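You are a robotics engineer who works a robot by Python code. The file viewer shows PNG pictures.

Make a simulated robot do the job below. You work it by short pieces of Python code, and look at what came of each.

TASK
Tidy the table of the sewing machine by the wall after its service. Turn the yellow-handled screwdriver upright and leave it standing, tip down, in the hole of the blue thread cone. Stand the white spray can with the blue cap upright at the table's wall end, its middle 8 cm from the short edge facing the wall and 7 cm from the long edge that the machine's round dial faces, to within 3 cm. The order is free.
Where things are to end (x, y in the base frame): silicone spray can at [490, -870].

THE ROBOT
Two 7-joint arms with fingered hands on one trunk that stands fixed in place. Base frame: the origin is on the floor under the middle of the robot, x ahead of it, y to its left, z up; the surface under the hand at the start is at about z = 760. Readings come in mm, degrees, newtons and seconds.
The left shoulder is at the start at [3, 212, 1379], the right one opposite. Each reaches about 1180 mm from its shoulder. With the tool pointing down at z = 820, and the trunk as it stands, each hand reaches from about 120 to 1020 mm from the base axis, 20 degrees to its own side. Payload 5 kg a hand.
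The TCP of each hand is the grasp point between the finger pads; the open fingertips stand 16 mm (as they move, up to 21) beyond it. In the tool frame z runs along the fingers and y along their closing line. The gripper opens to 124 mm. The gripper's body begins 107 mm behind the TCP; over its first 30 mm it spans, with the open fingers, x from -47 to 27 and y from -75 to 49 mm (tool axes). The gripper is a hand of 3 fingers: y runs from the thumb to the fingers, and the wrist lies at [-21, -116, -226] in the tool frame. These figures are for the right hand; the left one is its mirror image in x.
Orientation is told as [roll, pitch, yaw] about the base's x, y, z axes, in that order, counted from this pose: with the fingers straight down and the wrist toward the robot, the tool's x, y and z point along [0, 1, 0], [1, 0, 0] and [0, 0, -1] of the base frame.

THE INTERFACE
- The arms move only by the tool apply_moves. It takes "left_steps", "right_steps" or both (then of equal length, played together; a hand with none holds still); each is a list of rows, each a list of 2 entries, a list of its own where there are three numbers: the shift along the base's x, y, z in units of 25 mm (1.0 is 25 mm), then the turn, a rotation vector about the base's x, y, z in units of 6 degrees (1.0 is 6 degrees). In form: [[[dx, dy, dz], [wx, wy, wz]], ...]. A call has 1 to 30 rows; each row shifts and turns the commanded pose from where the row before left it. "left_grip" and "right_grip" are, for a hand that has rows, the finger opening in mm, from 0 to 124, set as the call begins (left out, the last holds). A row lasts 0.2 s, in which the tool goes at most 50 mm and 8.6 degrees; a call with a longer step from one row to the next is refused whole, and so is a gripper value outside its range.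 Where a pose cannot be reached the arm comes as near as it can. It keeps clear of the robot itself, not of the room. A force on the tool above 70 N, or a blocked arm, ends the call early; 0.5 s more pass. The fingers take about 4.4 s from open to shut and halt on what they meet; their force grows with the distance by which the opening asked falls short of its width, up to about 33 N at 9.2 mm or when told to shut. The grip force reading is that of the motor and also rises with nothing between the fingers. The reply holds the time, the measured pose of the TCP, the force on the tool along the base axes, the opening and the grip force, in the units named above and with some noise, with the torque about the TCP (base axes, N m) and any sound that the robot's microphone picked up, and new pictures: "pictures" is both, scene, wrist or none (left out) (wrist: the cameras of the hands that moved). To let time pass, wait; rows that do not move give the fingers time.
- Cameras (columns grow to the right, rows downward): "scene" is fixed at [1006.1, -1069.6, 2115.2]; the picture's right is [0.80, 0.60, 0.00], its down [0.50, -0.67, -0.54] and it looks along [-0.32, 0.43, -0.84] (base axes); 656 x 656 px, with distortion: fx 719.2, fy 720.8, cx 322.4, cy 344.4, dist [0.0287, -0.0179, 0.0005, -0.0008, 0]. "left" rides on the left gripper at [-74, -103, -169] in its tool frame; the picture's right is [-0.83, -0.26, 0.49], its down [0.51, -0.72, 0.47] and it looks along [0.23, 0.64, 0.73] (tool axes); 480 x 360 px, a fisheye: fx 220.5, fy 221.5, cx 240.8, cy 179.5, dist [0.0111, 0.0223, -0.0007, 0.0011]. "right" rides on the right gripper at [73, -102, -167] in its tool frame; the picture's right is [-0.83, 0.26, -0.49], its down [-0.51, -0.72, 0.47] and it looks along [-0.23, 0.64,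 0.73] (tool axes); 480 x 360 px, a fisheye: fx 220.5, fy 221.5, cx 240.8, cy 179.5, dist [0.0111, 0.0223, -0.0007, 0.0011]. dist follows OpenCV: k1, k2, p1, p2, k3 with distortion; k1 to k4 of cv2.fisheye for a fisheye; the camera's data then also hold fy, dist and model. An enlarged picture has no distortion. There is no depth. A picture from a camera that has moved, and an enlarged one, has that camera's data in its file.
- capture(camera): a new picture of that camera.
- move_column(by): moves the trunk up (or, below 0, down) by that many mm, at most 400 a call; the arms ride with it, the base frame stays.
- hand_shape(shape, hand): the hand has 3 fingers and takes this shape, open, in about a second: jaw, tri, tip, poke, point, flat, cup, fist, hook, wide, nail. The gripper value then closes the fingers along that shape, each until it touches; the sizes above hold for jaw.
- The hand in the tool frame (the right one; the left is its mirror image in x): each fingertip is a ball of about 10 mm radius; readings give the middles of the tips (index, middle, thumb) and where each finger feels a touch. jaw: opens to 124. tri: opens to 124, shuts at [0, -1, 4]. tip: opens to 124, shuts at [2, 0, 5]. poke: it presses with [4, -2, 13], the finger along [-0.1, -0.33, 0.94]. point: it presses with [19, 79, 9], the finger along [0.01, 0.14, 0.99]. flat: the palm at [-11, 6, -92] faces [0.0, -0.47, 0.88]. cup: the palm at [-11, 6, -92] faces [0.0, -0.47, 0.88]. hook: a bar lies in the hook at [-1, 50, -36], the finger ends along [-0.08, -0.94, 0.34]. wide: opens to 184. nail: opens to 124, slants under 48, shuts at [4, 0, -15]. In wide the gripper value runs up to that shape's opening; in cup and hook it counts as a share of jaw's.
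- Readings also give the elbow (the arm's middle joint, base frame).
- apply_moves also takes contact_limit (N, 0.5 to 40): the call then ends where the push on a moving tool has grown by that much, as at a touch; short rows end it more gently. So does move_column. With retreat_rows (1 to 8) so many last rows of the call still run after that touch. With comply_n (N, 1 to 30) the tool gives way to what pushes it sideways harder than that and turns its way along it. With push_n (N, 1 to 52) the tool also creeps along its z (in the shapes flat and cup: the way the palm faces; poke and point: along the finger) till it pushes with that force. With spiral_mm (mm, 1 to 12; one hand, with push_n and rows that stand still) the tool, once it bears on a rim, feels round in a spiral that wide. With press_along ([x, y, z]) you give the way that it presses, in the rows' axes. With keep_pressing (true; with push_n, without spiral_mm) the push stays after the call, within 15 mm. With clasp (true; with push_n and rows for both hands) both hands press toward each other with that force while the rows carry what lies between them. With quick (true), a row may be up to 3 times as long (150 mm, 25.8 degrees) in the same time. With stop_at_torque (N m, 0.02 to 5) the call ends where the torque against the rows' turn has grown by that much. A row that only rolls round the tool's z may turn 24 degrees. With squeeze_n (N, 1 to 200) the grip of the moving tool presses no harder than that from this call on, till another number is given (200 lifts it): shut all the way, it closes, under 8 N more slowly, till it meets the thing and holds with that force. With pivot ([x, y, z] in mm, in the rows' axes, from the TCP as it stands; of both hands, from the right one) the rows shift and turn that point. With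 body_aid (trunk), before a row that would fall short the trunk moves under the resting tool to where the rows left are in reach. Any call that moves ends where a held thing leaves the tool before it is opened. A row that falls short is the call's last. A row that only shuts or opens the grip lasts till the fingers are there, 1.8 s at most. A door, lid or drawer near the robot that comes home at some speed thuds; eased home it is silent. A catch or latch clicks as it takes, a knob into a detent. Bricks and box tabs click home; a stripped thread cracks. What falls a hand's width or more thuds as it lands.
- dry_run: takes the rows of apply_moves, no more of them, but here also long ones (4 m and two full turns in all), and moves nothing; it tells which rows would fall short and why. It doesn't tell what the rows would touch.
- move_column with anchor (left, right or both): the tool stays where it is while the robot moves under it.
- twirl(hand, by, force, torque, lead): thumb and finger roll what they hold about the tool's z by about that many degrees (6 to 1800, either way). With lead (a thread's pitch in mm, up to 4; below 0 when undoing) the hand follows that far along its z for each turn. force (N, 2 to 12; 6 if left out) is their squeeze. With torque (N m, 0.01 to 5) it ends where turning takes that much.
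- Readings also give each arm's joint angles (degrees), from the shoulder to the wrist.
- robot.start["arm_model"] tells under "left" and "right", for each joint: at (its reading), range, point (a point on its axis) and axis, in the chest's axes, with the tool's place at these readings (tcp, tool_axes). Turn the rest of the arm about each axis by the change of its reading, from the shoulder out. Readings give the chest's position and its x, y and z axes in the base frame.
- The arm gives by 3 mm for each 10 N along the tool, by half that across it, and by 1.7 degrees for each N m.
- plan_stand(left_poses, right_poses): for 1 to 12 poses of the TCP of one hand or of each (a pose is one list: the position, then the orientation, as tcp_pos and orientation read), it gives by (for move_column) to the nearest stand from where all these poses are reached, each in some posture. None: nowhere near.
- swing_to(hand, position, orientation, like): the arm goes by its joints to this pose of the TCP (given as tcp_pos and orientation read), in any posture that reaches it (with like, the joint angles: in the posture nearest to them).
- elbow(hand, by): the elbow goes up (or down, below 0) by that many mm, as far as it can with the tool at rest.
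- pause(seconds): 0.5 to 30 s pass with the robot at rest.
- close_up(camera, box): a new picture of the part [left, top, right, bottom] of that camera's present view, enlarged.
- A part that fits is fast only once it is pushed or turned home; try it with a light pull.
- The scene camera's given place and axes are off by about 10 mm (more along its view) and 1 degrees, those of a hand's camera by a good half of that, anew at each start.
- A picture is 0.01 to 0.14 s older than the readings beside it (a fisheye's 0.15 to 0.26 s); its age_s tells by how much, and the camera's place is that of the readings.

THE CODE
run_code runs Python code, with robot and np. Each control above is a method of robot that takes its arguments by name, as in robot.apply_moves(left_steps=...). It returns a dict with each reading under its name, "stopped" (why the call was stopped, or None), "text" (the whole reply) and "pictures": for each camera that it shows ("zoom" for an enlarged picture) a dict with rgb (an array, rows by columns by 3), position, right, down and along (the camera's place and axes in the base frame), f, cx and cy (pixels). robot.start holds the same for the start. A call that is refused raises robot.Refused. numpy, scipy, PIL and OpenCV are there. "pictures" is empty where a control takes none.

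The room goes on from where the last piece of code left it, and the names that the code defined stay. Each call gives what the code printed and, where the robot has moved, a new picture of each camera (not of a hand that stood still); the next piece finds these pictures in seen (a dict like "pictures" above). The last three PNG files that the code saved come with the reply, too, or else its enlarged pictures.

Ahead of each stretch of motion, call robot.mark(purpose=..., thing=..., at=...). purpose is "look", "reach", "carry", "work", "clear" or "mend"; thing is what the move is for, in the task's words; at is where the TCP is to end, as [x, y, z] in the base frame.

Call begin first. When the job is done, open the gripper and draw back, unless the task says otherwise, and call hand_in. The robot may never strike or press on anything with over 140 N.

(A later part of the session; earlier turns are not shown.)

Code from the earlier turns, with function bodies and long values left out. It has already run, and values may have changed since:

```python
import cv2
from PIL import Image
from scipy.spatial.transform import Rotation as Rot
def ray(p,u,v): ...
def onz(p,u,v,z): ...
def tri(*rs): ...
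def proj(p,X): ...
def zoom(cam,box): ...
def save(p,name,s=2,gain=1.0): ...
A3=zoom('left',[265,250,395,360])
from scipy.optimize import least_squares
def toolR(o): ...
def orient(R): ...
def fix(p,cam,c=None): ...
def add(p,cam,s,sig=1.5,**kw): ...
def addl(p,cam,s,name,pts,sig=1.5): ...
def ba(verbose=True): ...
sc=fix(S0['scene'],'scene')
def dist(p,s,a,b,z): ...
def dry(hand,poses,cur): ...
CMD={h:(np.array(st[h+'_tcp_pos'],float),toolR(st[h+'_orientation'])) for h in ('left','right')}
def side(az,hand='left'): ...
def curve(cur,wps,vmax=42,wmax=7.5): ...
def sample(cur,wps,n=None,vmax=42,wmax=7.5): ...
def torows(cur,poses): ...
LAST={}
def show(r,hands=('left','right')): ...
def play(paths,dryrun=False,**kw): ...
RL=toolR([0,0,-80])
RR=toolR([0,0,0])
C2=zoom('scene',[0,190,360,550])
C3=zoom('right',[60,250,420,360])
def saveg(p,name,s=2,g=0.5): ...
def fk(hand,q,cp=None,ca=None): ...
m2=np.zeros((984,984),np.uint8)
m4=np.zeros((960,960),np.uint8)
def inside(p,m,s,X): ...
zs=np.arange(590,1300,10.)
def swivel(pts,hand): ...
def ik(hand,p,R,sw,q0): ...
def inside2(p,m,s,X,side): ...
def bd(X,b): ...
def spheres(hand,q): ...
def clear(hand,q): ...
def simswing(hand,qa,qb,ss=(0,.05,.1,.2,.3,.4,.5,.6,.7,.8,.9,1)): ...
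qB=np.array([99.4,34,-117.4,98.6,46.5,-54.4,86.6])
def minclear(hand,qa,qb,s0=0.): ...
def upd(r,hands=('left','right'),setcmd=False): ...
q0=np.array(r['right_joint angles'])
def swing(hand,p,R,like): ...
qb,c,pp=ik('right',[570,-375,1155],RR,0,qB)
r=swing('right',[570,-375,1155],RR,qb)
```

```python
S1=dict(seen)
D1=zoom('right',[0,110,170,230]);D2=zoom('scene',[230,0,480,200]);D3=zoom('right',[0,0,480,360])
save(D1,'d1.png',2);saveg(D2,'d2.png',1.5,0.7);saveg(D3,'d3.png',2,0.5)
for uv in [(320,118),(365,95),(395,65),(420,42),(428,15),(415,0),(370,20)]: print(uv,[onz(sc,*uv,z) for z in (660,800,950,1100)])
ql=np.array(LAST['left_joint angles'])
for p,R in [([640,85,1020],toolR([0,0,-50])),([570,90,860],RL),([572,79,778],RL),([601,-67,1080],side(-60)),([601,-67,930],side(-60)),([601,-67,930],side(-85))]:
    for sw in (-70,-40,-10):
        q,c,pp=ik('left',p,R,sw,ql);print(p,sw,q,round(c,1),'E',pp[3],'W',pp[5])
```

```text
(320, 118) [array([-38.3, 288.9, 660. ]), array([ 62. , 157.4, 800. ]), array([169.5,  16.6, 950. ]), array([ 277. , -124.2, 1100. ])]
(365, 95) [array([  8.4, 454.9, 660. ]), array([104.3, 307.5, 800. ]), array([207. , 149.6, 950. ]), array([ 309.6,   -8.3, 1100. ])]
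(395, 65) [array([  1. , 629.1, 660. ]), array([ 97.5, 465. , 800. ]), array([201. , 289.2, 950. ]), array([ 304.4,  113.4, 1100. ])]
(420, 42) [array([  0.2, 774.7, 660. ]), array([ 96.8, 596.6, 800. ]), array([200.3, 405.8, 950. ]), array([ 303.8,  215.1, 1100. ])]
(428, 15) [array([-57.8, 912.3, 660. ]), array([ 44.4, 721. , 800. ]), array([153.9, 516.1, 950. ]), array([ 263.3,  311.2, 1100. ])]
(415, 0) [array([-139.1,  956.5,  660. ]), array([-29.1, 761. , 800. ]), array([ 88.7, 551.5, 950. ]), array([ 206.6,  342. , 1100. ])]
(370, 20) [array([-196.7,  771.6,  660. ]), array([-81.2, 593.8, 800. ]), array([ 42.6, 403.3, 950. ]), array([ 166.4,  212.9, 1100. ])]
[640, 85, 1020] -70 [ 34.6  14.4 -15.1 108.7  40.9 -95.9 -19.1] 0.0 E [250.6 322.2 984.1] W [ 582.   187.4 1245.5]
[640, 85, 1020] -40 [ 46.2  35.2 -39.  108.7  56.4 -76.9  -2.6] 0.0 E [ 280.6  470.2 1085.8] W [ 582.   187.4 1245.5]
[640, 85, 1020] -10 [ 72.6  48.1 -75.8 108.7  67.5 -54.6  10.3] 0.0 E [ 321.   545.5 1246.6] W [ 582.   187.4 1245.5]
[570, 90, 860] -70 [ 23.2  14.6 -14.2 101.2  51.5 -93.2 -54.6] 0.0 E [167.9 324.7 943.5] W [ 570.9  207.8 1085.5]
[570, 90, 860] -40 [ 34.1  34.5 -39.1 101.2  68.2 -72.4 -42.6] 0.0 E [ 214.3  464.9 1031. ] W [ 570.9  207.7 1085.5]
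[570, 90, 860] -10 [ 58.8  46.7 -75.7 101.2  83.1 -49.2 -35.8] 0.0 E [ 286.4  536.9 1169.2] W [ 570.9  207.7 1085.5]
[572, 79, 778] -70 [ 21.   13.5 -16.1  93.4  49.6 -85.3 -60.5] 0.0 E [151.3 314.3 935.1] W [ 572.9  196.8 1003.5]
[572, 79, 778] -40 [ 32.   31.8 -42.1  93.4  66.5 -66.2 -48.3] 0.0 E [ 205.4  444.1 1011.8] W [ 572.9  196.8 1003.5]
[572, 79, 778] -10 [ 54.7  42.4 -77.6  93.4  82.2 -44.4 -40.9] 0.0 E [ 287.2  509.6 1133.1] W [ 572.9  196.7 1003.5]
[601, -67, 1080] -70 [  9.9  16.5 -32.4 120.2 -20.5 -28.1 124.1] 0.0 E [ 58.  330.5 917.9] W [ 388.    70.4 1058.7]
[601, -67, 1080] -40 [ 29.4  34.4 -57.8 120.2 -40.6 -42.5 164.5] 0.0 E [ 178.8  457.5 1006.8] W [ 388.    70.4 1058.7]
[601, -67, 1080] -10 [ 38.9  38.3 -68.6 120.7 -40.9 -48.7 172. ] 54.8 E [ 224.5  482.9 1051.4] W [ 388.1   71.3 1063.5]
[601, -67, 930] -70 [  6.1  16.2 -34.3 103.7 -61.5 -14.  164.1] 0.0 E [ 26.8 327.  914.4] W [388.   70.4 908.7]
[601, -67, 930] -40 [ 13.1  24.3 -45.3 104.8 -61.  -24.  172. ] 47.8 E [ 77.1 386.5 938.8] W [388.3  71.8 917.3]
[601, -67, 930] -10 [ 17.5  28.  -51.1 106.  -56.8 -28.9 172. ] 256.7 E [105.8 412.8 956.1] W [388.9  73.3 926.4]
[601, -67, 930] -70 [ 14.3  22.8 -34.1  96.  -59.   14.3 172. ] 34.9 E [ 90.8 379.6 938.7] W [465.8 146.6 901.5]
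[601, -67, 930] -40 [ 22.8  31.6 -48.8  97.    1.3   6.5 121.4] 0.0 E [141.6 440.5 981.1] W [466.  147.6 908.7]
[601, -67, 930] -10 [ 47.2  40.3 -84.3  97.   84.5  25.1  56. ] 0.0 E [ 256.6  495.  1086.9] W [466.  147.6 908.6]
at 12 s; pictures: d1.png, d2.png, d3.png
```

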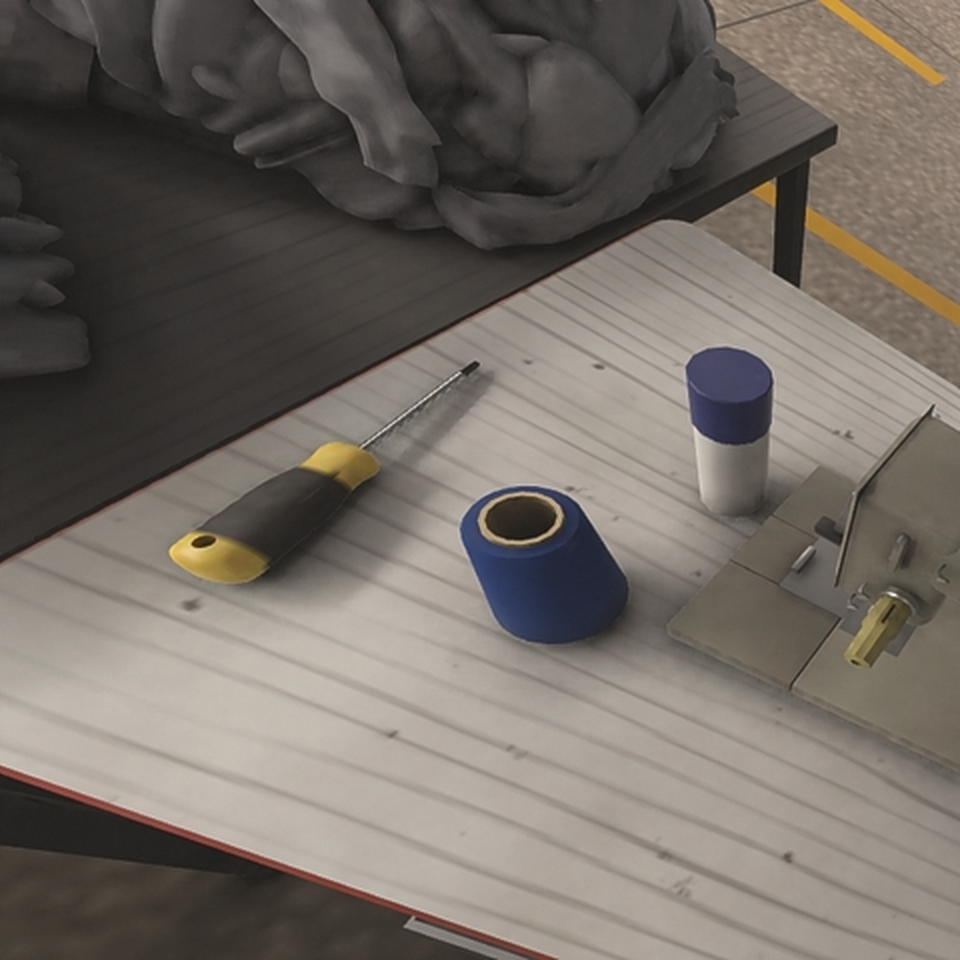

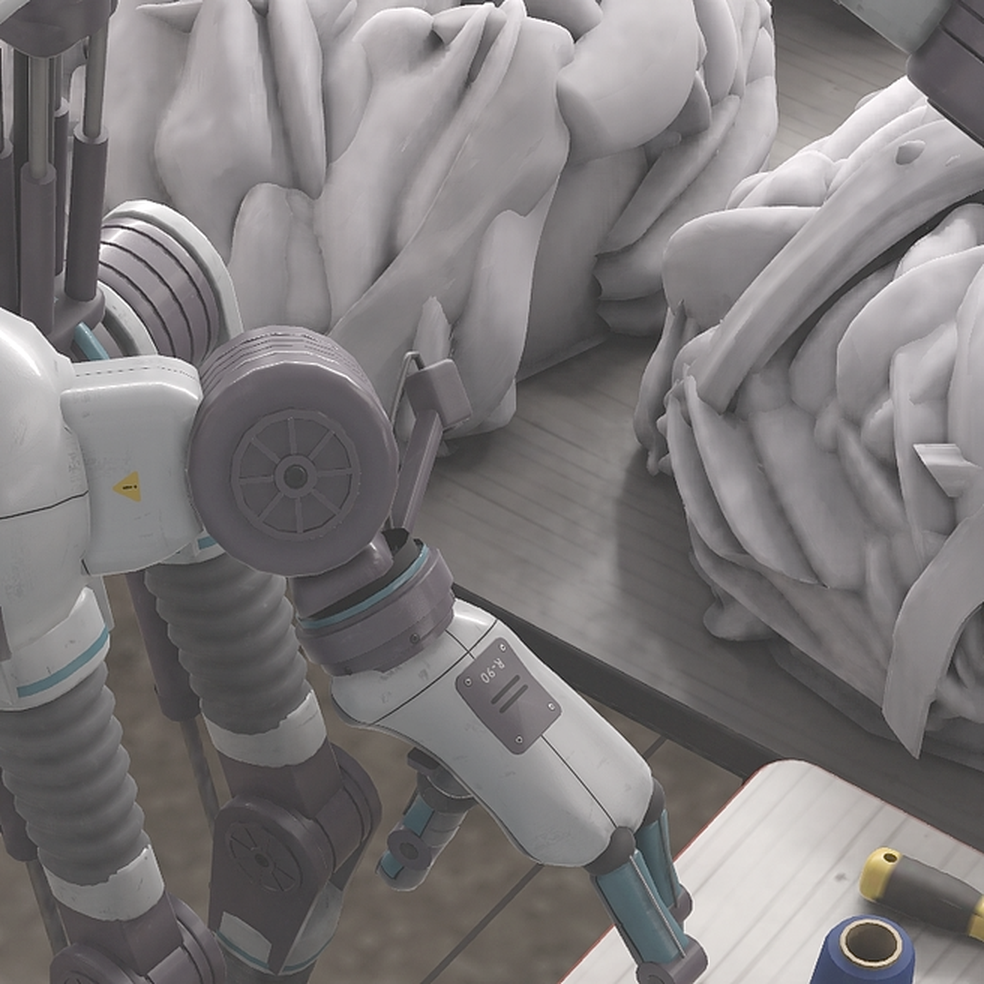

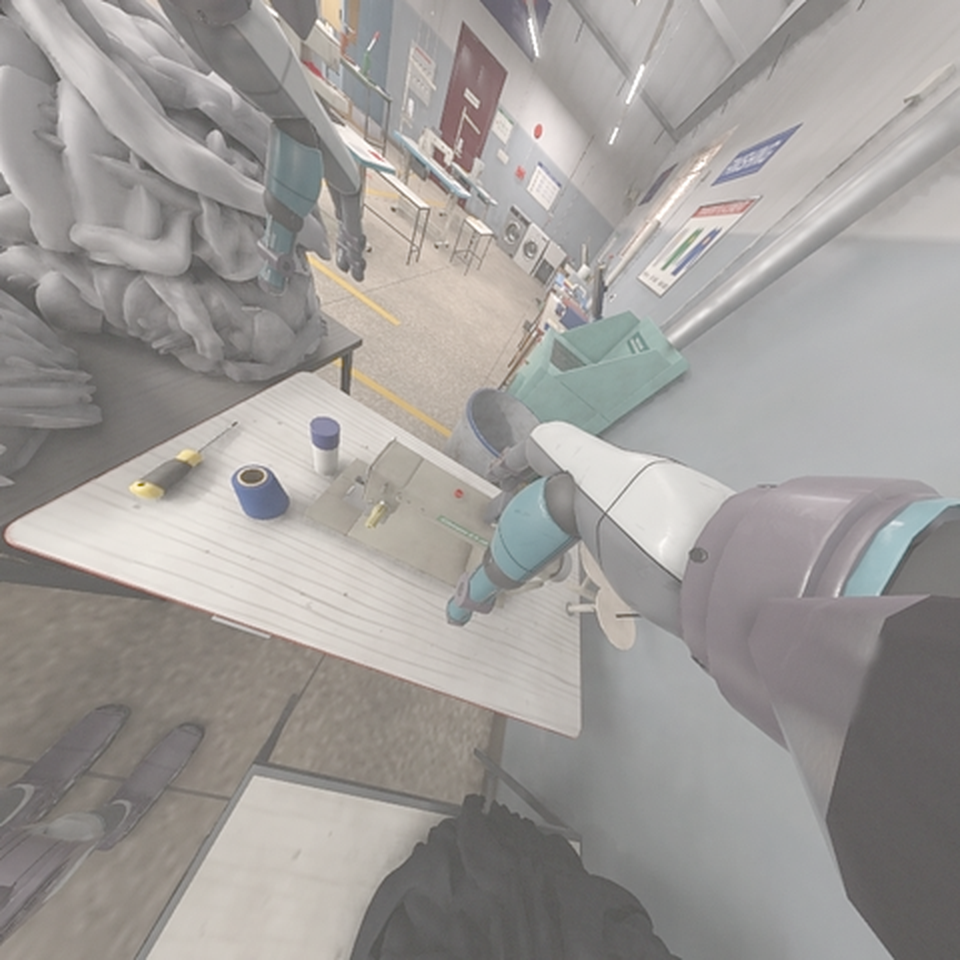

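```python
add(D1,'right',2,0.8,cone=(521,518),can=(730,374),tip=(478,363),hole=(204,542),k1=(191,604),k3=(528,361),k4=(598,366),k2=(571,488),h1=(934,406),h2=(852,493),bt=(463,373))
add(D1,'right',2,2,junc=(360,450));addl(D1,'right',2,'x0',[(0,766),(555,958)]);addl(D1,'right',2,'y1',[(0,563),(640,229)])
add(D3,'right',2,2,red=(459,493));addl(D3,'right',2,'y0',[(580,640),(580,725)],2.5);addl(D3,'right',2,'x0',[(400,673),(560,732)],2.5)
P=ba()
ql=np.array(LAST['left_joint angles'])
qb,c,pp=ik('left',[570,90,870],RL,0,ql);print(qb,c);simswing('left',ql,qb,np.linspace(0,1,8));qlb=qb
q0=np.array(LAST['right_joint angles'])
for p,sw in [([725,-100,1080],0),([725,-100,1080],15),([690,-150,1110],5)]:
    qb,c,pp=ik('right',p,RR,sw,qB);print(p,sw,qb,round(c,1),pp[3],minclear('right',q0,qb))
```

```text
cost 20.36239989170555 max 2.7831218134897338 224
{'scene': [-7.13, 6.94, -10.73, -0.37, -0.08, -0.53], 'left': [-9.42, 1.73, -1.5, 0.23, 0.02, -0.02], 'right': [1.98, -4.96, -16.7, -0.05, -0.28, -0.14]}
table [ 423.3  978.9 -947.4  146.1  759.4]
b1 [ 700.7 -560.7 1233.8]
b2 [ 700.6 -651.1 1240.2]
b3 [ 700.4 -751.4 1247.9]
bt [715.8 106.2 766.4]
can [736.6 -90.5 918.4]
cone [601.4 -65.7 887. ]
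h1 [ 740.1 -222.1  998.8]
h2 [ 657.4 -220.3  997.6]
hole [542.5  80.7 789.5]
junc [630.5  91.6 773.4]
k1 [515.2  74.  759.4]
k2 [677.1  -4.7 759.4]
k3 [754.3  93.6 759.4]
k4 [781.7  59.9 759.5]
red [ 699.9 -370.8 1003. ]
tip [730.4 108.9 764.5]
[ 70.4  48.  -90.3 101.9  88.8 -41.7 -34.4] 1.4188209490873826e-25
0.0 [ 796.5  -40.  1141.9] [-0.   0.1  0.1] E [ 432.3  299.6 1185.5] {'pile': 590, 'mach': 218, 'ctl': 370, 'bar': 406, 'pole': 744, 'disc': 661}
0.14285714285714285 [ 776.2  -32.6 1100.6] [  4.1   2.1 -15.8] E [ 423.8  337.4 1187.6] {'pile': 576, 'mach': 179, 'ctl': 369, 'bar': 430, 'pole': 770, 'disc': 662}
0.2857142857142857 [ 750.5  -20.3 1056.9] [  6.2   4.9 -30.7] E [ 412.4  374.7 1190.9] {'pile': 577, 'mach': 148, 'ctl': 358, 'bar': 468, 'pole': 801, 'disc': 655}
0.42857142857142855 [ 719.8   -3.7 1013.1] [  6.3   7.1 -44.4] E [ 398.2  411.2 1195.4] {'pile': 591, 'mach': 140, 'ctl': 359, 'bar': 489, 'pole': 804, 'disc': 658}
0.5714285714285714 [685.   16.4 971.2] [  4.8   7.8 -56.6] E [ 381.1  446.6 1201.2] {'pile': 617, 'mach': 151, 'ctl': 371, 'bar': 515, 'pole': 816, 'disc': 671}
0.7142857142857142 [647.4  39.1 932.7] [  2.7   6.7 -66.9] E [ 361.2  480.8 1208.1] {'pile': 621, 'mach': 170, 'ctl': 392, 'bar': 548, 'pole': 835, 'disc': 690}
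0.8571428571428571 [608.4  63.7 898.9] [  0.9   3.9 -74.8] E [ 338.5  513.2 1216.3] {'pile': 613, 'mach': 193, 'ctl': 422, 'bar': 589, 'pole': 860, 'disc': 714}
1.0 [570.  90. 870.] [ -0.  -0. -80.] E [ 313.2  543.8 1225.7] {'pile': 614, 'mach': 221, 'ctl': 459, 'bar': 633, 'pole': 891, 'disc': 742}
[725, -100, 1080] 0 [ 90.8  41.4 -91.3 105.   49.6 -71.3  70.8] 0.0 [ 382.5 -500.4 1339.3] {'pile': 130, 'mach': 91, 'ctl': 96, 'bar': 146, 'pole': 413, 'disc': 366}
[725, -100, 1080] 15 [ 105.5   39.2 -110.6  105.    54.9  -61.6   79. ] 0.0 [ 391.3 -487.4 1427.1] {'pile': 135, 'mach': 90, 'ctl': 97, 'bar': 146, 'pole': 414, 'disc': 366}
[690, -150, 1110] 5 [ 98.7  48.7 -98.  112.   53.6 -68.9  72. ] 0.0 [ 344.6 -546.8 1386.6] {'pile': 135, 'mach': 107, 'ctl': 97, 'bar': 146, 'pole': 417, 'disc': 366}
at 12 s; pictures: none, as the robot has not moved
```

```python
qb,c,pp=ik('left',[570,105,925],RL,5,qlb)
robot.mark(purpose='reach',thing='yellow-handled screwdriver',at=[570,105,925])
r=swing('left',[570,105,925],RL,qb)
if r['stopped'] is None:
    qb,c,pp=ik('right',[734,-90,1050],RR,10,qB);m=minclear('right',np.array(LAST['right_joint angles']),qb);print(m)
    if min(m.values())>50:
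        robot.mark(purpose='reach',thing='white spray can',at=[736,-87,855])
        r=swing('right',[734,-90,1050],RR,qb)
```

```text
t: 14.7
left_tcp_pos: [570.6, 104.9, 927.5]
left_orientation: [0.2, 0.2, -80.2]
left_force: [0.3, 0.8, 0.4]
left_moment: [0.01, -0.03, -0.01]
left_width: 123.9
left_grip_force: 0.0
left_shape: jaw
left_fingertips: [[-8.7, 71.0, 4.2], [15.7, 71.7, 4.8], [0.1, -72.4, 2.0]]
left_joint angles: [77.8, 51.2, -93.7, 106.1, 92.8, -42.8, -33.4]
left_elbow: [310.6, 564.3, 1269.0]
right_tcp_pos: [569.5, -374.7, 1155.9]
right_orientation: [0.2, 0.0, 0.2]
right_force: [-0.7, -0.1, 0.6]
right_moment: [-0.02, -0.01, -0.02]
right_width: 123.9
right_grip_force: 0.0
right_shape: jaw
right_fingertips: [[8.6, 70.3, 3.8], [-16.1, 72.2, 4.7], [-0.1, -71.8, 1.8]]
right_joint angles: [91.8, 81.1, -84.3, 125.3, 62.6, -65.2, 49.8]
right_elbow: [112.1, -678.1, 1373.1]
trunk travel left (down, up): [-564.0, 0.0]
chest position: [-17.4, 0.7, 1381.7]
chest axes: [[0.993, 0.0001, -0.1179], [-0.0001, 1.0, 0.0001], [0.1179, -0.0001, 0.993]]
stops so far: 1
left swivel 2.7
right swivel -1.1
{'pile': 134, 'mach': 71, 'ctl': 94, 'bar': 145, 'pole': 411, 'disc': 365}
t: 17.8
left_tcp_pos: [570.6, 105.1, 927.9]
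left_orientation: [0.2, 0.2, -80.2]
left_force: [0.7, 0.6, 0.7]
left_moment: [-0.01, -0.01, 0.01]
left_width: 123.9
left_grip_force: 0.1
left_shape: jaw
left_fingertips: [[-8.7, 71.0, 4.2], [15.7, 71.7, 4.8], [0.1, -72.4, 2.0]]
left_joint angles: [77.8, 51.2, -93.7, 106.0, 92.9, -42.9, -33.4]
left_elbow: [315.8, 560.4, 1270.1]
right_tcp_pos: [733.6, -91.4, 1051.6]
right_orientation: [0.2, -0.3, -0.1]
right_force: [-0.1, -0.3, -0.6]
right_moment: [0.0, -0.01, -0.02]
right_width: 123.9
right_grip_force: 0.1
right_shape: jaw
right_fingertips: [[8.6, 70.3, 3.8], [-16.1, 72.2, 4.7], [-0.1, -71.8, 1.8]]
right_joint angles: [95.2, 39.1, -100.4, 102.7, 49.8, -65.8, 75.8]
right_elbow: [395.8, -485.0, 1361.9]
trunk travel left (down, up): [-564.0, 0.0]
chest position: [-18.0, 0.8, 1381.9]
chest axes: [[0.9932, 0.0001, -0.1165], [-0.0001, 1.0, 0.0001], [0.1165, -0.0001, 0.9932]]
stops so far: 1
left swivel 2.7
right swivel 6.7
at 18 s; pictures: scene, right, left
```

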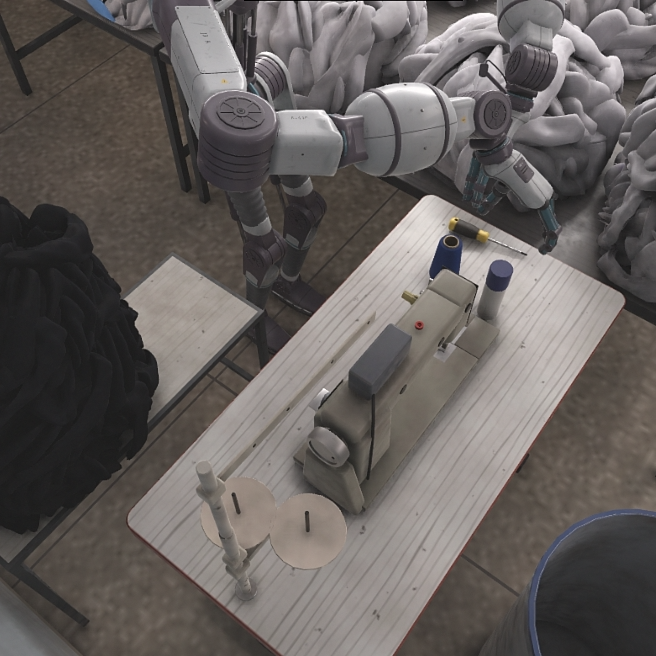

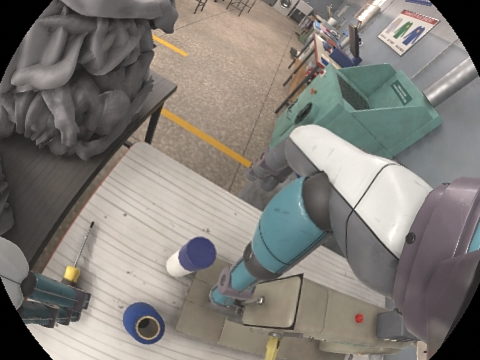

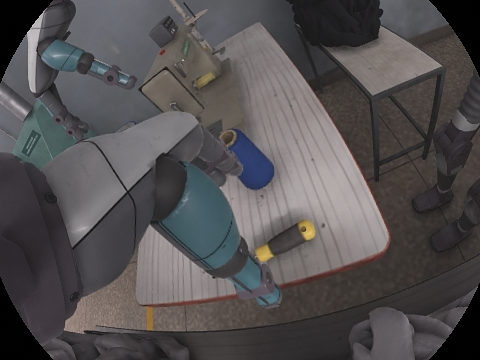

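```python
S2=dict(seen)
E1=zoom('right',[70,205,250,355]);E2=zoom('left',[205,115,345,275]);E3=zoom('left',[230,0,470,90])
save(E1,'e1.png',2);save(E2,'e2.png',2,1.3);saveg(E3,'e3.png',2,0.5)
print(proj(fix(E1,'right'),[P['can'],P['cone'],P['tip']])*2, proj(fix(E2,'left'),[P['hole'],P['cone'],P['k1']])*2)
```

```text
[[786.5 214. ]
 [540.5 573.4]
 [346.6 128. ]] [[614.6 668.3]
 [190.5 167.8]
 [730.  648.7]]
at 18 s; pictures: e1.png, e2.png, e3.png
```

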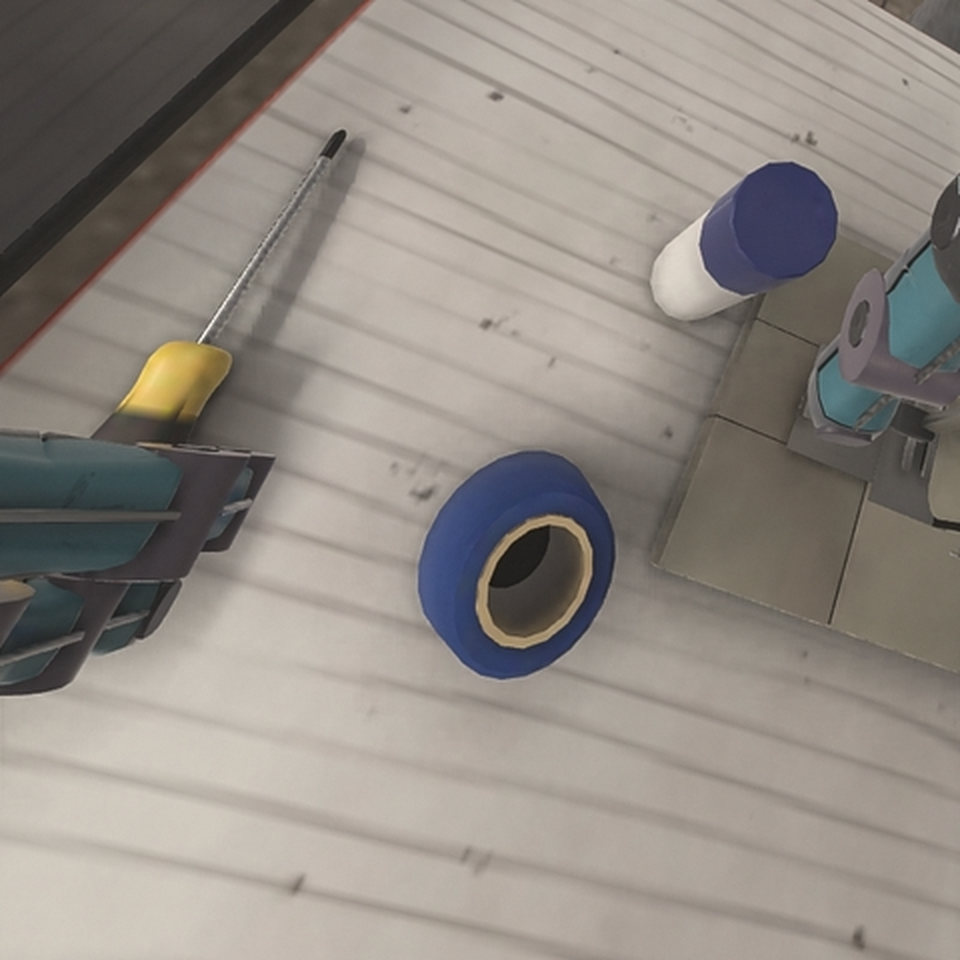

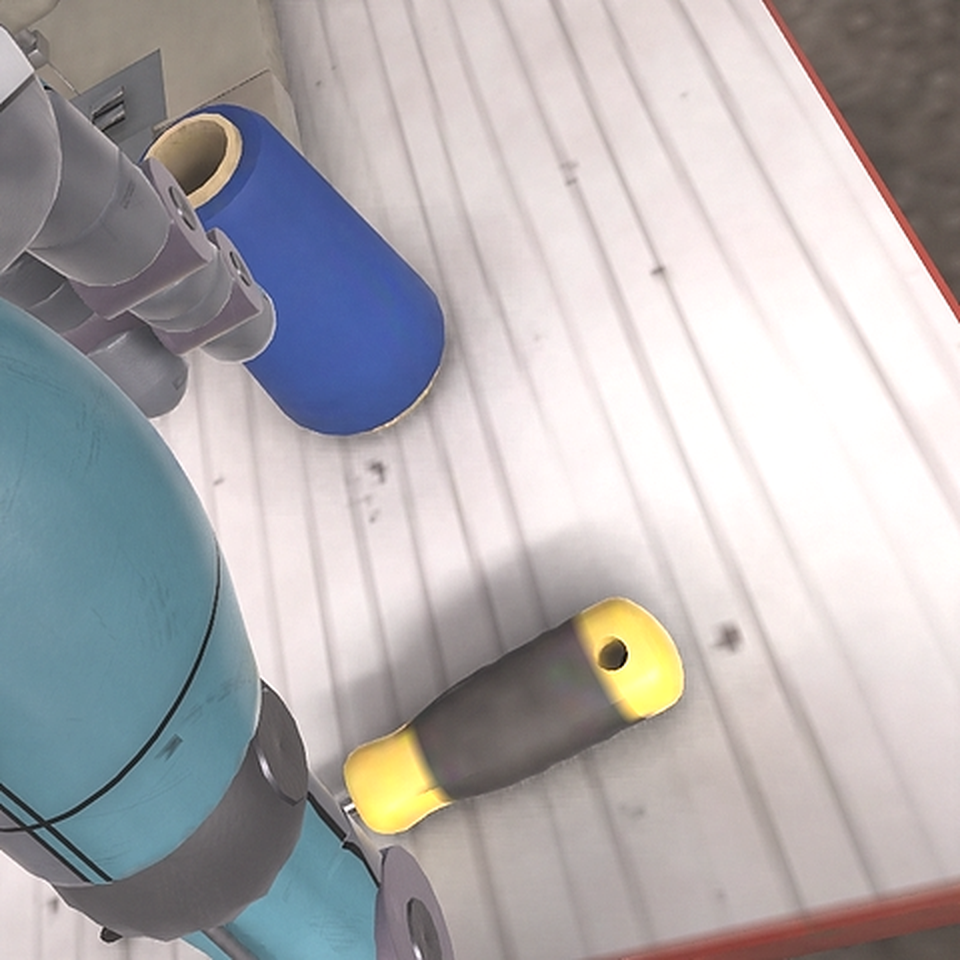

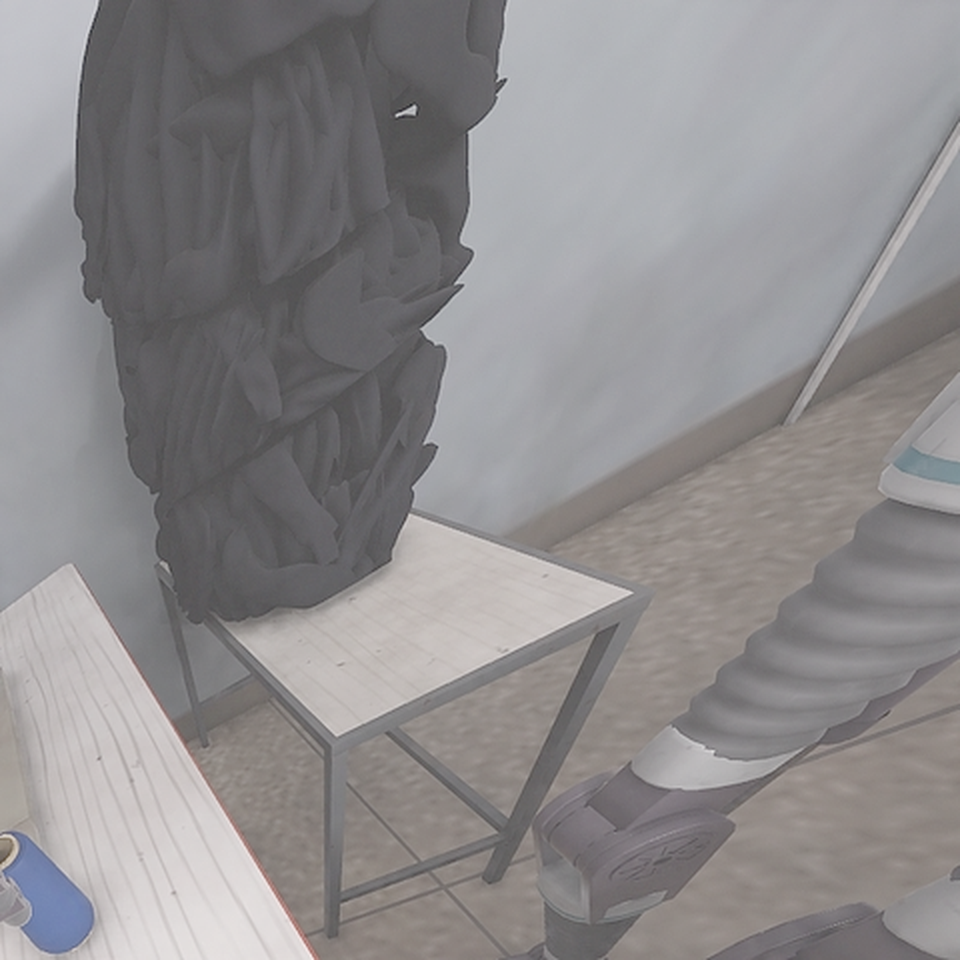

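```python
add(E1,'right',2,0.6,cone=(535,582),can=(785,220),tip=(344,131),k3=(405,109),k4=(496,96),k2=(486,324),bt=(326,155),k5=(425,492),k6=(297,885))
add(E1,'right',2,1.5,junc=(200,345));addl(E1,'right',2,'y1',[(0,373),(371,0)])
add(E2,'left',2,0.6,cone=(190,161),hole=(612,654),k1=(728,636),k5=(376,469),k6=(658,271));add(E2,'left',2,1.5,junc=(356,805))
addl(E2,'left',2,'x0',[(766,0),(959,320)]);addl(E2,'left',2,'y1',[(625,957),(959,882)])
add(A3,'left',2,0.7,k5=(482,670));add(D1,'right',2,0.8,k6=(392,734))
P=ba()
E4=zoom('left',[0,0,480,360]);saveg(E4,'e4.png',2,0.5)
e4=fix(E4,'left');g=E4['rgb'].max(2)
mm=((cv2.GaussianBlur(g,(3,3),0)<48)).astype(np.uint8);n,lab=cv2.connectedComponents(mm)
u=proj(e4,[[60,-750,800]])[0];m5=(lab==lab[int(u[1]),int(u[0])]).astype(np.uint8);Image.fromarray(m5*255).save('m5.png')
c2=fix(C2,'scene');c4=fix(C3,'right')
print('      ',list(range(-500,-1001,-50)))
for x in range(-150,351,50):
    row=[]
    for y in range(-500,-1001,-50):
        X=np.c_[np.full(len(zs),x),np.full(len(zs),y),zs];ok=inside2(c2,m2,1.5,X,'l')&inside2(c4,m4,2,X,'b')&inside(e4,m5,1,X);row.append(int(zs[ok].max()) if ok.any() else 0)
    print(x,row)
```

```text
cost 27.781512949423334 max 2.4943851872021683 286
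{'scene': [-7.35, 8.74, -6.3, -0.27, -0.12, -0.53], 'left': [-6.73, 2.33, -2.38, 0.12, -0.08, 0.08], 'right': [4.25, -4.47, -14.97, -0.11, -0.57, -0.23]}
table [ 421.6  976.  -945.9  145.3  759.8]
b1 [ 699.3 -561.  1232.9]
b2 [ 699.2 -650.9 1239. ]
b3 [ 699.2 -750.8 1246.3]
bt [713.6 105.8 766.3]
can [734.4 -91.7 918.6]
cone [599.5 -66.6 886.8]
h1 [ 738.3 -223.5  999.4]
h2 [ 656.  -222.   998.6]
hole [540.4  79.2 790.4]
junc [628.1  91.8 771.9]
k1 [513.1  72.9 759.8]
k2 [674.7  -5.3 759.7]
k3 [751.6  92.8 759.7]
k4 [779.1  59.1 759.8]
k5 [605.9 -21.9 759.8]
k6 [492.  -54.8 759.8]
red [ 698.2 -371.7 1003.3]
tip [727.9 108.  764.8]
       [-500, -550, -600, -650, -700, -750, -800, -850, -900, -950, -1000]
-150 [0, 0, 0, 1050, 1090, 1130, 1170, 1210, 1250, 1290, 1290]
-100 [0, 0, 990, 1050, 1120, 1160, 1200, 1240, 1280, 1290, 1290]
-50 [0, 0, 1030, 1030, 1150, 1190, 1230, 1270, 1290, 1290, 1290]
0 [0, 0, 1050, 1090, 1180, 1220, 1260, 1290, 1290, 1290, 1290]
50 [0, 0, 1040, 1130, 1170, 1250, 1290, 1290, 1290, 1290, 1290]
100 [0, 0, 870, 1160, 1190, 1280, 1290, 1290, 1290, 1290, 1290]
150 [0, 0, 0, 1150, 1240, 1290, 1290, 1290, 1290, 1290, 1290]
200 [0, 0, 0, 1000, 1270, 1290, 1290, 1290, 1290, 1290, 1290]
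250 [0, 0, 0, 0, 1260, 1290, 1290, 1290, 1290, 1290, 1290]
300 [0, 0, 0, 0, 1100, 1290, 1290, 1290, 1290, 1290, 1290]
350 [0, 0, 0, 0, 0, 0, 0, 0, 0, 0, 0]
at 18 s; pictures: e4.png, m5.png
```

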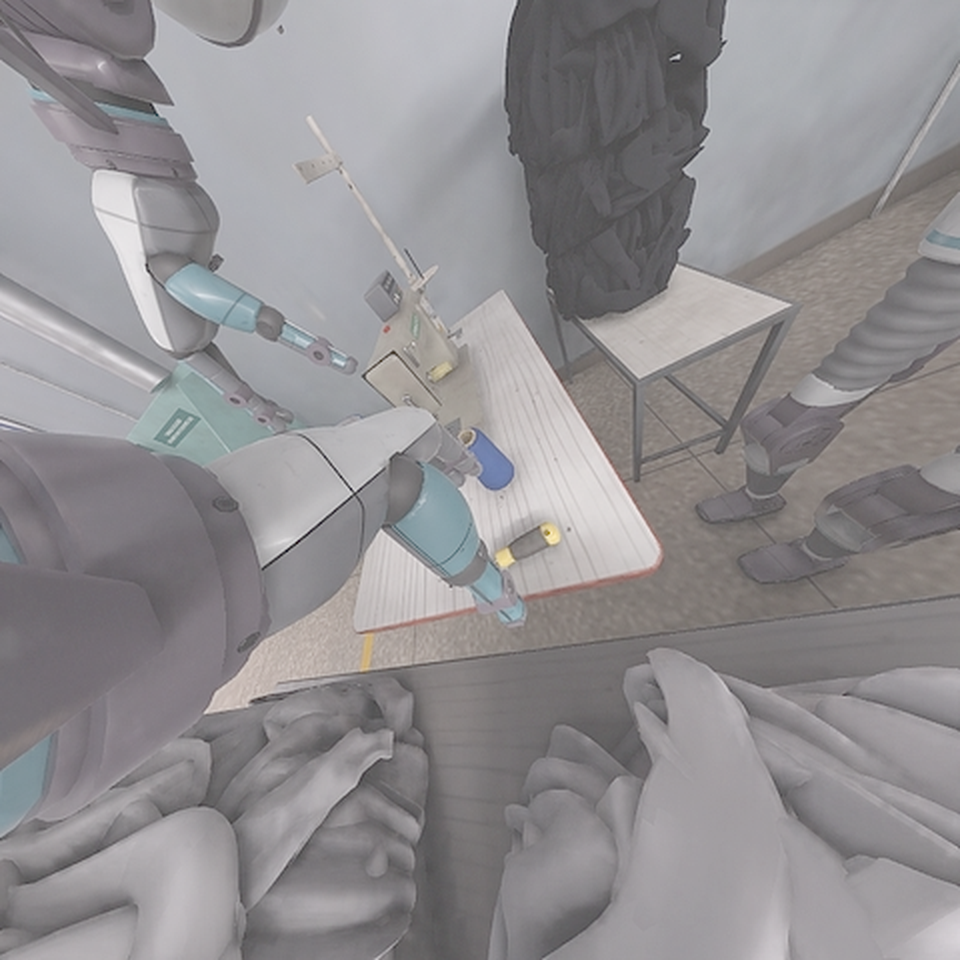

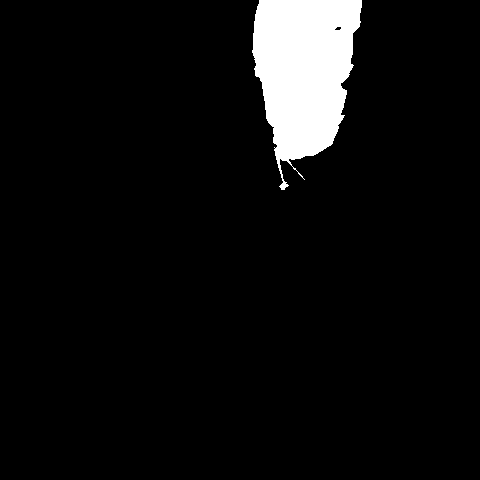

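```python
def ony(p,u,v,y):
    o,d=ray(p,u,v);return o+d*(y-o[1])/d[1]
for v in (0,10,25,45,70,100,130):
    us=np.where(m5[v])[0];print(v,[ony(e4,us.min(),v,y) for y in (-700,-800,-900)],[ony(e4,us.max(),v,y) for y in (-650,-750)],ony(e4,us.mean(),v,-700))
d3=fix(D3,'right');c4=fix(C3,'right')
for uv in [(520,815),(575,860),(610,880),(655,920),(680,958)]: print('d3',[onz(d3,uv[0]/2,uv[1]/2,z) for z in (700,900,1000,1100)])
for uv in [(540,655),(620,695),(690,782),(770,790),(850,895),(915,959)]: print('c4',[onz(c4,uv[0]/2,uv[1]/2,z) for z in (700,900,1000,1100)])
E5=zoom('left',[250,0,420,40]);saveg(E5,'e5.png',2,0.5);print(E5['f'],E5['cx'],E5['cy'])
im=C2['rgb'].astype(float);Image.fromarray(np.clip((im-12)*7,0,255).astype(np.uint8)).resize((984,984)).save('e6.png')
im=E3['rgb'].astype(float);Image.fromarray(np.clip((im-12)*6,0,255).astype(np.uint8)).resize((960,960)).save('e7.png')
```

```text
0 [array([ 244.1, -700. , 1175.4]), array([ 217.1, -800. , 1183.7]), array([ 190.2, -900. , 1192.1])] [array([ -58.2, -650. ,  999.3]), array([-122.6, -750. ,  987.3])] [  80.8 -700.  1086.5]
10 [array([ 259.7, -700. , 1166.1]), array([ 234.4, -800. , 1173.4]), array([ 209.2, -900. , 1180.7])] [array([ -59.8, -650. ,  980.9]), array([-124.3, -750. ,  966.7])] [  88.2 -700.  1072.4]
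25 [array([ 276.4, -700. , 1146.4]), array([ 253. , -800. , 1151.5]), array([ 229.7, -900. , 1156.6])] [array([ -64. , -650. ,  949.8]), array([-129.1, -750. ,  931.9])] [  94.9 -700.  1046.4]
45 [array([ 295.6, -700. , 1113.5]), array([ 274.3, -800. , 1114.9]), array([ 253.1, -900. , 1116.3])] [array([ -49. , -650. ,  914.8]), array([-112.2, -750. ,  892.8])] [ 112.5 -700.  1011.5]
70 [array([ 310.9, -700. , 1057.8]), array([ 291.4, -800. , 1053. ]), array([ 271.8, -900. , 1048.2])] [array([ -54.9, -650. ,  847.3]), array([-118.9, -750. ,  817.3])] [ 117.6 -700.   948.3]
100 [array([ 304.2, -700. ,  956.8]), array([ 284. , -800. ,  940.7]), array([ 263.7, -900. ,  924.6])] [array([ -46.6, -650. ,  755.1]), array([-109.6, -750. ,  714.1])] [ 118.3 -700.   848.7]
130 [array([ 295.3, -700. ,  822.1]), array([ 274.1, -800. ,  790.9]), array([ 252.8, -900. ,  759.8])] [array([ -30.2, -650. ,  636. ]), array([ -91.2, -750. ,  580.9])] [ 121.8 -700.   718. ]
d3 [array([ 278.6, -837.3,  700. ]), array([ 336.4, -669.4,  900. ]), array([ 365.2, -585.4, 1000. ]), array([ 394.1, -501.5, 1100. ])]
d3 [array([ 238. , -994.7,  700. ]), array([ 308.5, -777.5,  900. ]), array([ 343.7, -668.9, 1000. ]), array([ 379. , -560.3, 1100. ])]
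d3 [array([  221.6, -1099.5,   700. ]), array([ 297.2, -849.5,  900. ]), array([ 335. , -724.5, 1000. ]), array([ 372.8, -599.5, 1100. ])]
d3 [array([  182.4, -1236.7,   700. ]), array([ 270.3, -943.7,  900. ]), array([ 314.3, -797.3, 1000. ]), array([ 358.2, -650.8, 1100. ])]
d3 [array([  143.2, -1306.2,   700. ]), array([ 243.4, -991.5,  900. ]), array([ 293.4, -834.1, 1000. ]), array([ 343.5, -676.8, 1100. ])]
c4 [array([ 244. , -984.5,  700. ]), array([ 280.2, -823.9,  900. ]), array([ 298.3, -743.5, 1000. ]), array([ 316.4, -663.2, 1100. ])]
c4 [array([  226.9, -1149.1,   700. ]), array([ 268.3, -938.1,  900. ]), array([ 289. , -832.6, 1000. ]), array([ 309.7, -727.1, 1100. ])]
c4 [array([  160.4, -1299. ,   700. ]), array([  222.2, -1042.2,   900. ]), array([ 253. , -913.8, 1000. ]), array([ 283.9, -785.4, 1100. ])]
c4 [array([  169.3, -1497.5,   700. ]), array([  228.3, -1180. ,   900. ]), array([  257.8, -1021.2,  1000. ]), array([ 287.3, -862.5, 1100. ])]
c4 [array([   84.2, -1670.5,   700. ]), array([  169.3, -1300.1,   900. ]), array([  211.8, -1114.9,  1000. ]), array([ 254.3, -929.7, 1100. ])]
c4 [array([   35.4, -1820.7,   700. ]), array([  135.3, -1404.4,   900. ]), array([  185.3, -1196.2,  1000. ]), array([ 235.3, -988. , 1100. ])]
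360.6 -17.5 617.9
at 18 s; pictures: e5.png, e6.png, e7.png
```

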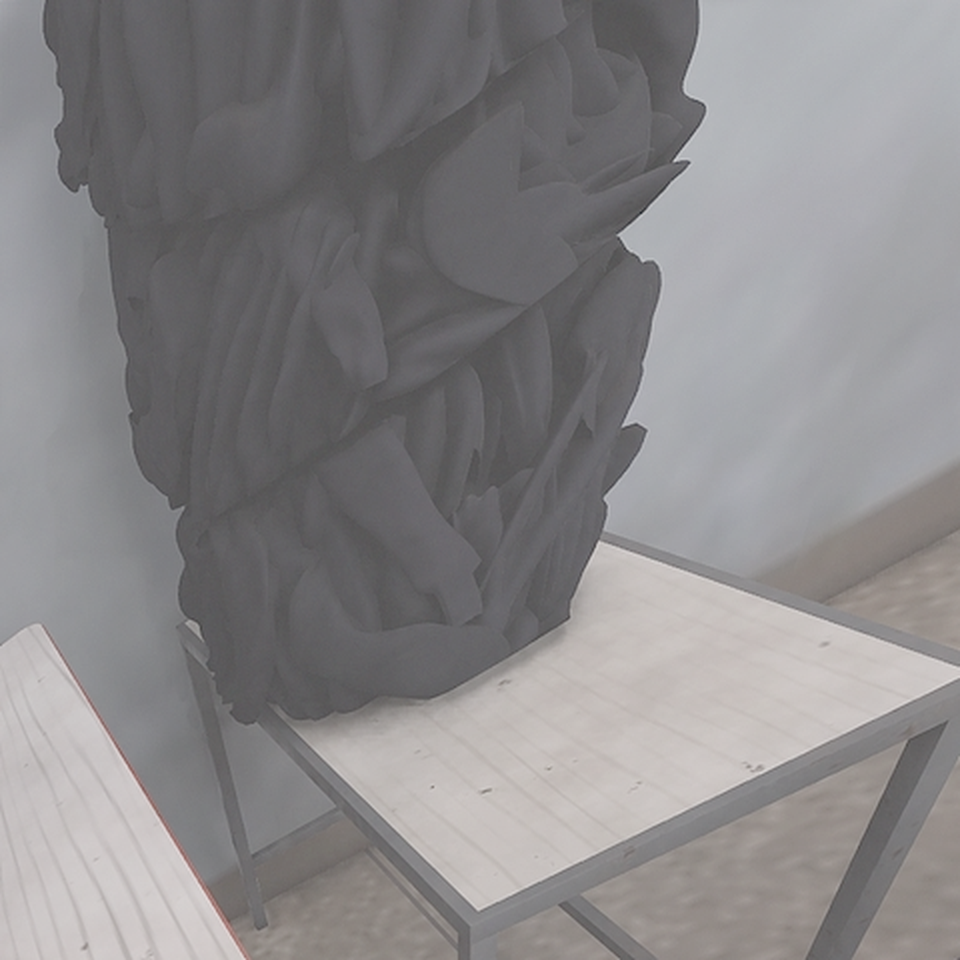

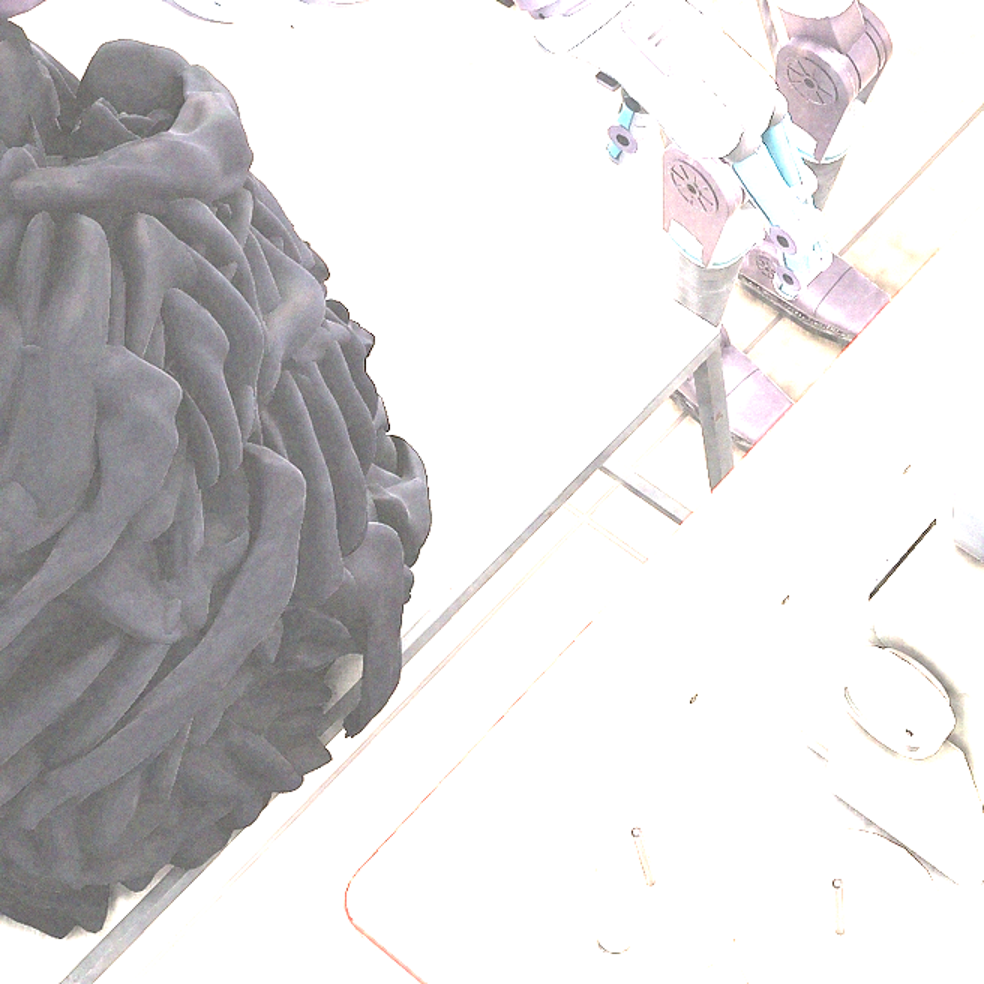

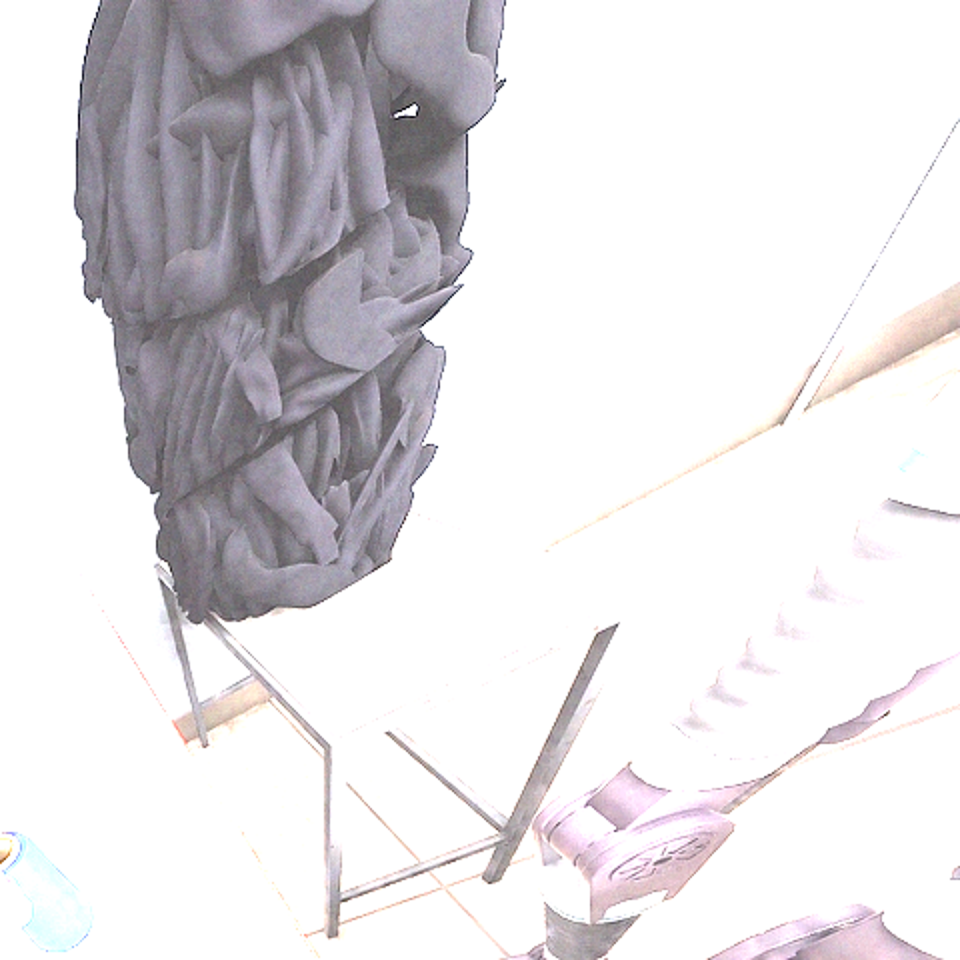

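```python
def move(hand,wps,n=None,vmax=42,wmax=7.5,dryrun=False,**kw):
    r=play({hand:sample(CMD[hand],wps,n,vmax,wmax)},dryrun=dryrun,**kw)
    if r is not None:
        print([l for l in r['text'].split('\n') if not l.startswith(('left_','right_','t:','chest axes','left joints','right joints'))])
        print('swivels',[round(swivel(fk(h,r[h+'_joint angles'])[2],h),1) for h in ('left','right')])
    return r
r=move('right',[([733.5,-88.7,950],RR)])
```

```text
t 20.0 stopped None
right {'tcp_pos': [734.1, -88.6, 950.7], 'orientation': [0.2, -0.3, -0.1], 'force': [-0.1, 0.0, -0.3], 'moment': [-0.01, -0.02, 0.04], 'width': 123.9, 'grip_force': 0.0, 'shape': 'jaw', 'fingertips': [[8.6, 70.3, 3.8], [-16.1, 72.2, 4.7], [-0.1, -71.8, 1.8]], 'joint angles': [88.2, 37.1, -103.3, 98.6, 41.8, -60.6, 79.7], 'elbow': [400.1, -470.1, 1309.3], "joints allow a turn about the tool's z of": [120.0, -50.0]}
['trunk travel left (down, up): [-564.0, 0.0]', 'chest position: [-18.0, 0.9, 1382.0]', 'stops so far: 1']
swivels [np.float64(2.7), np.float64(7.8)]
at 20 s; pictures: scene, right
```

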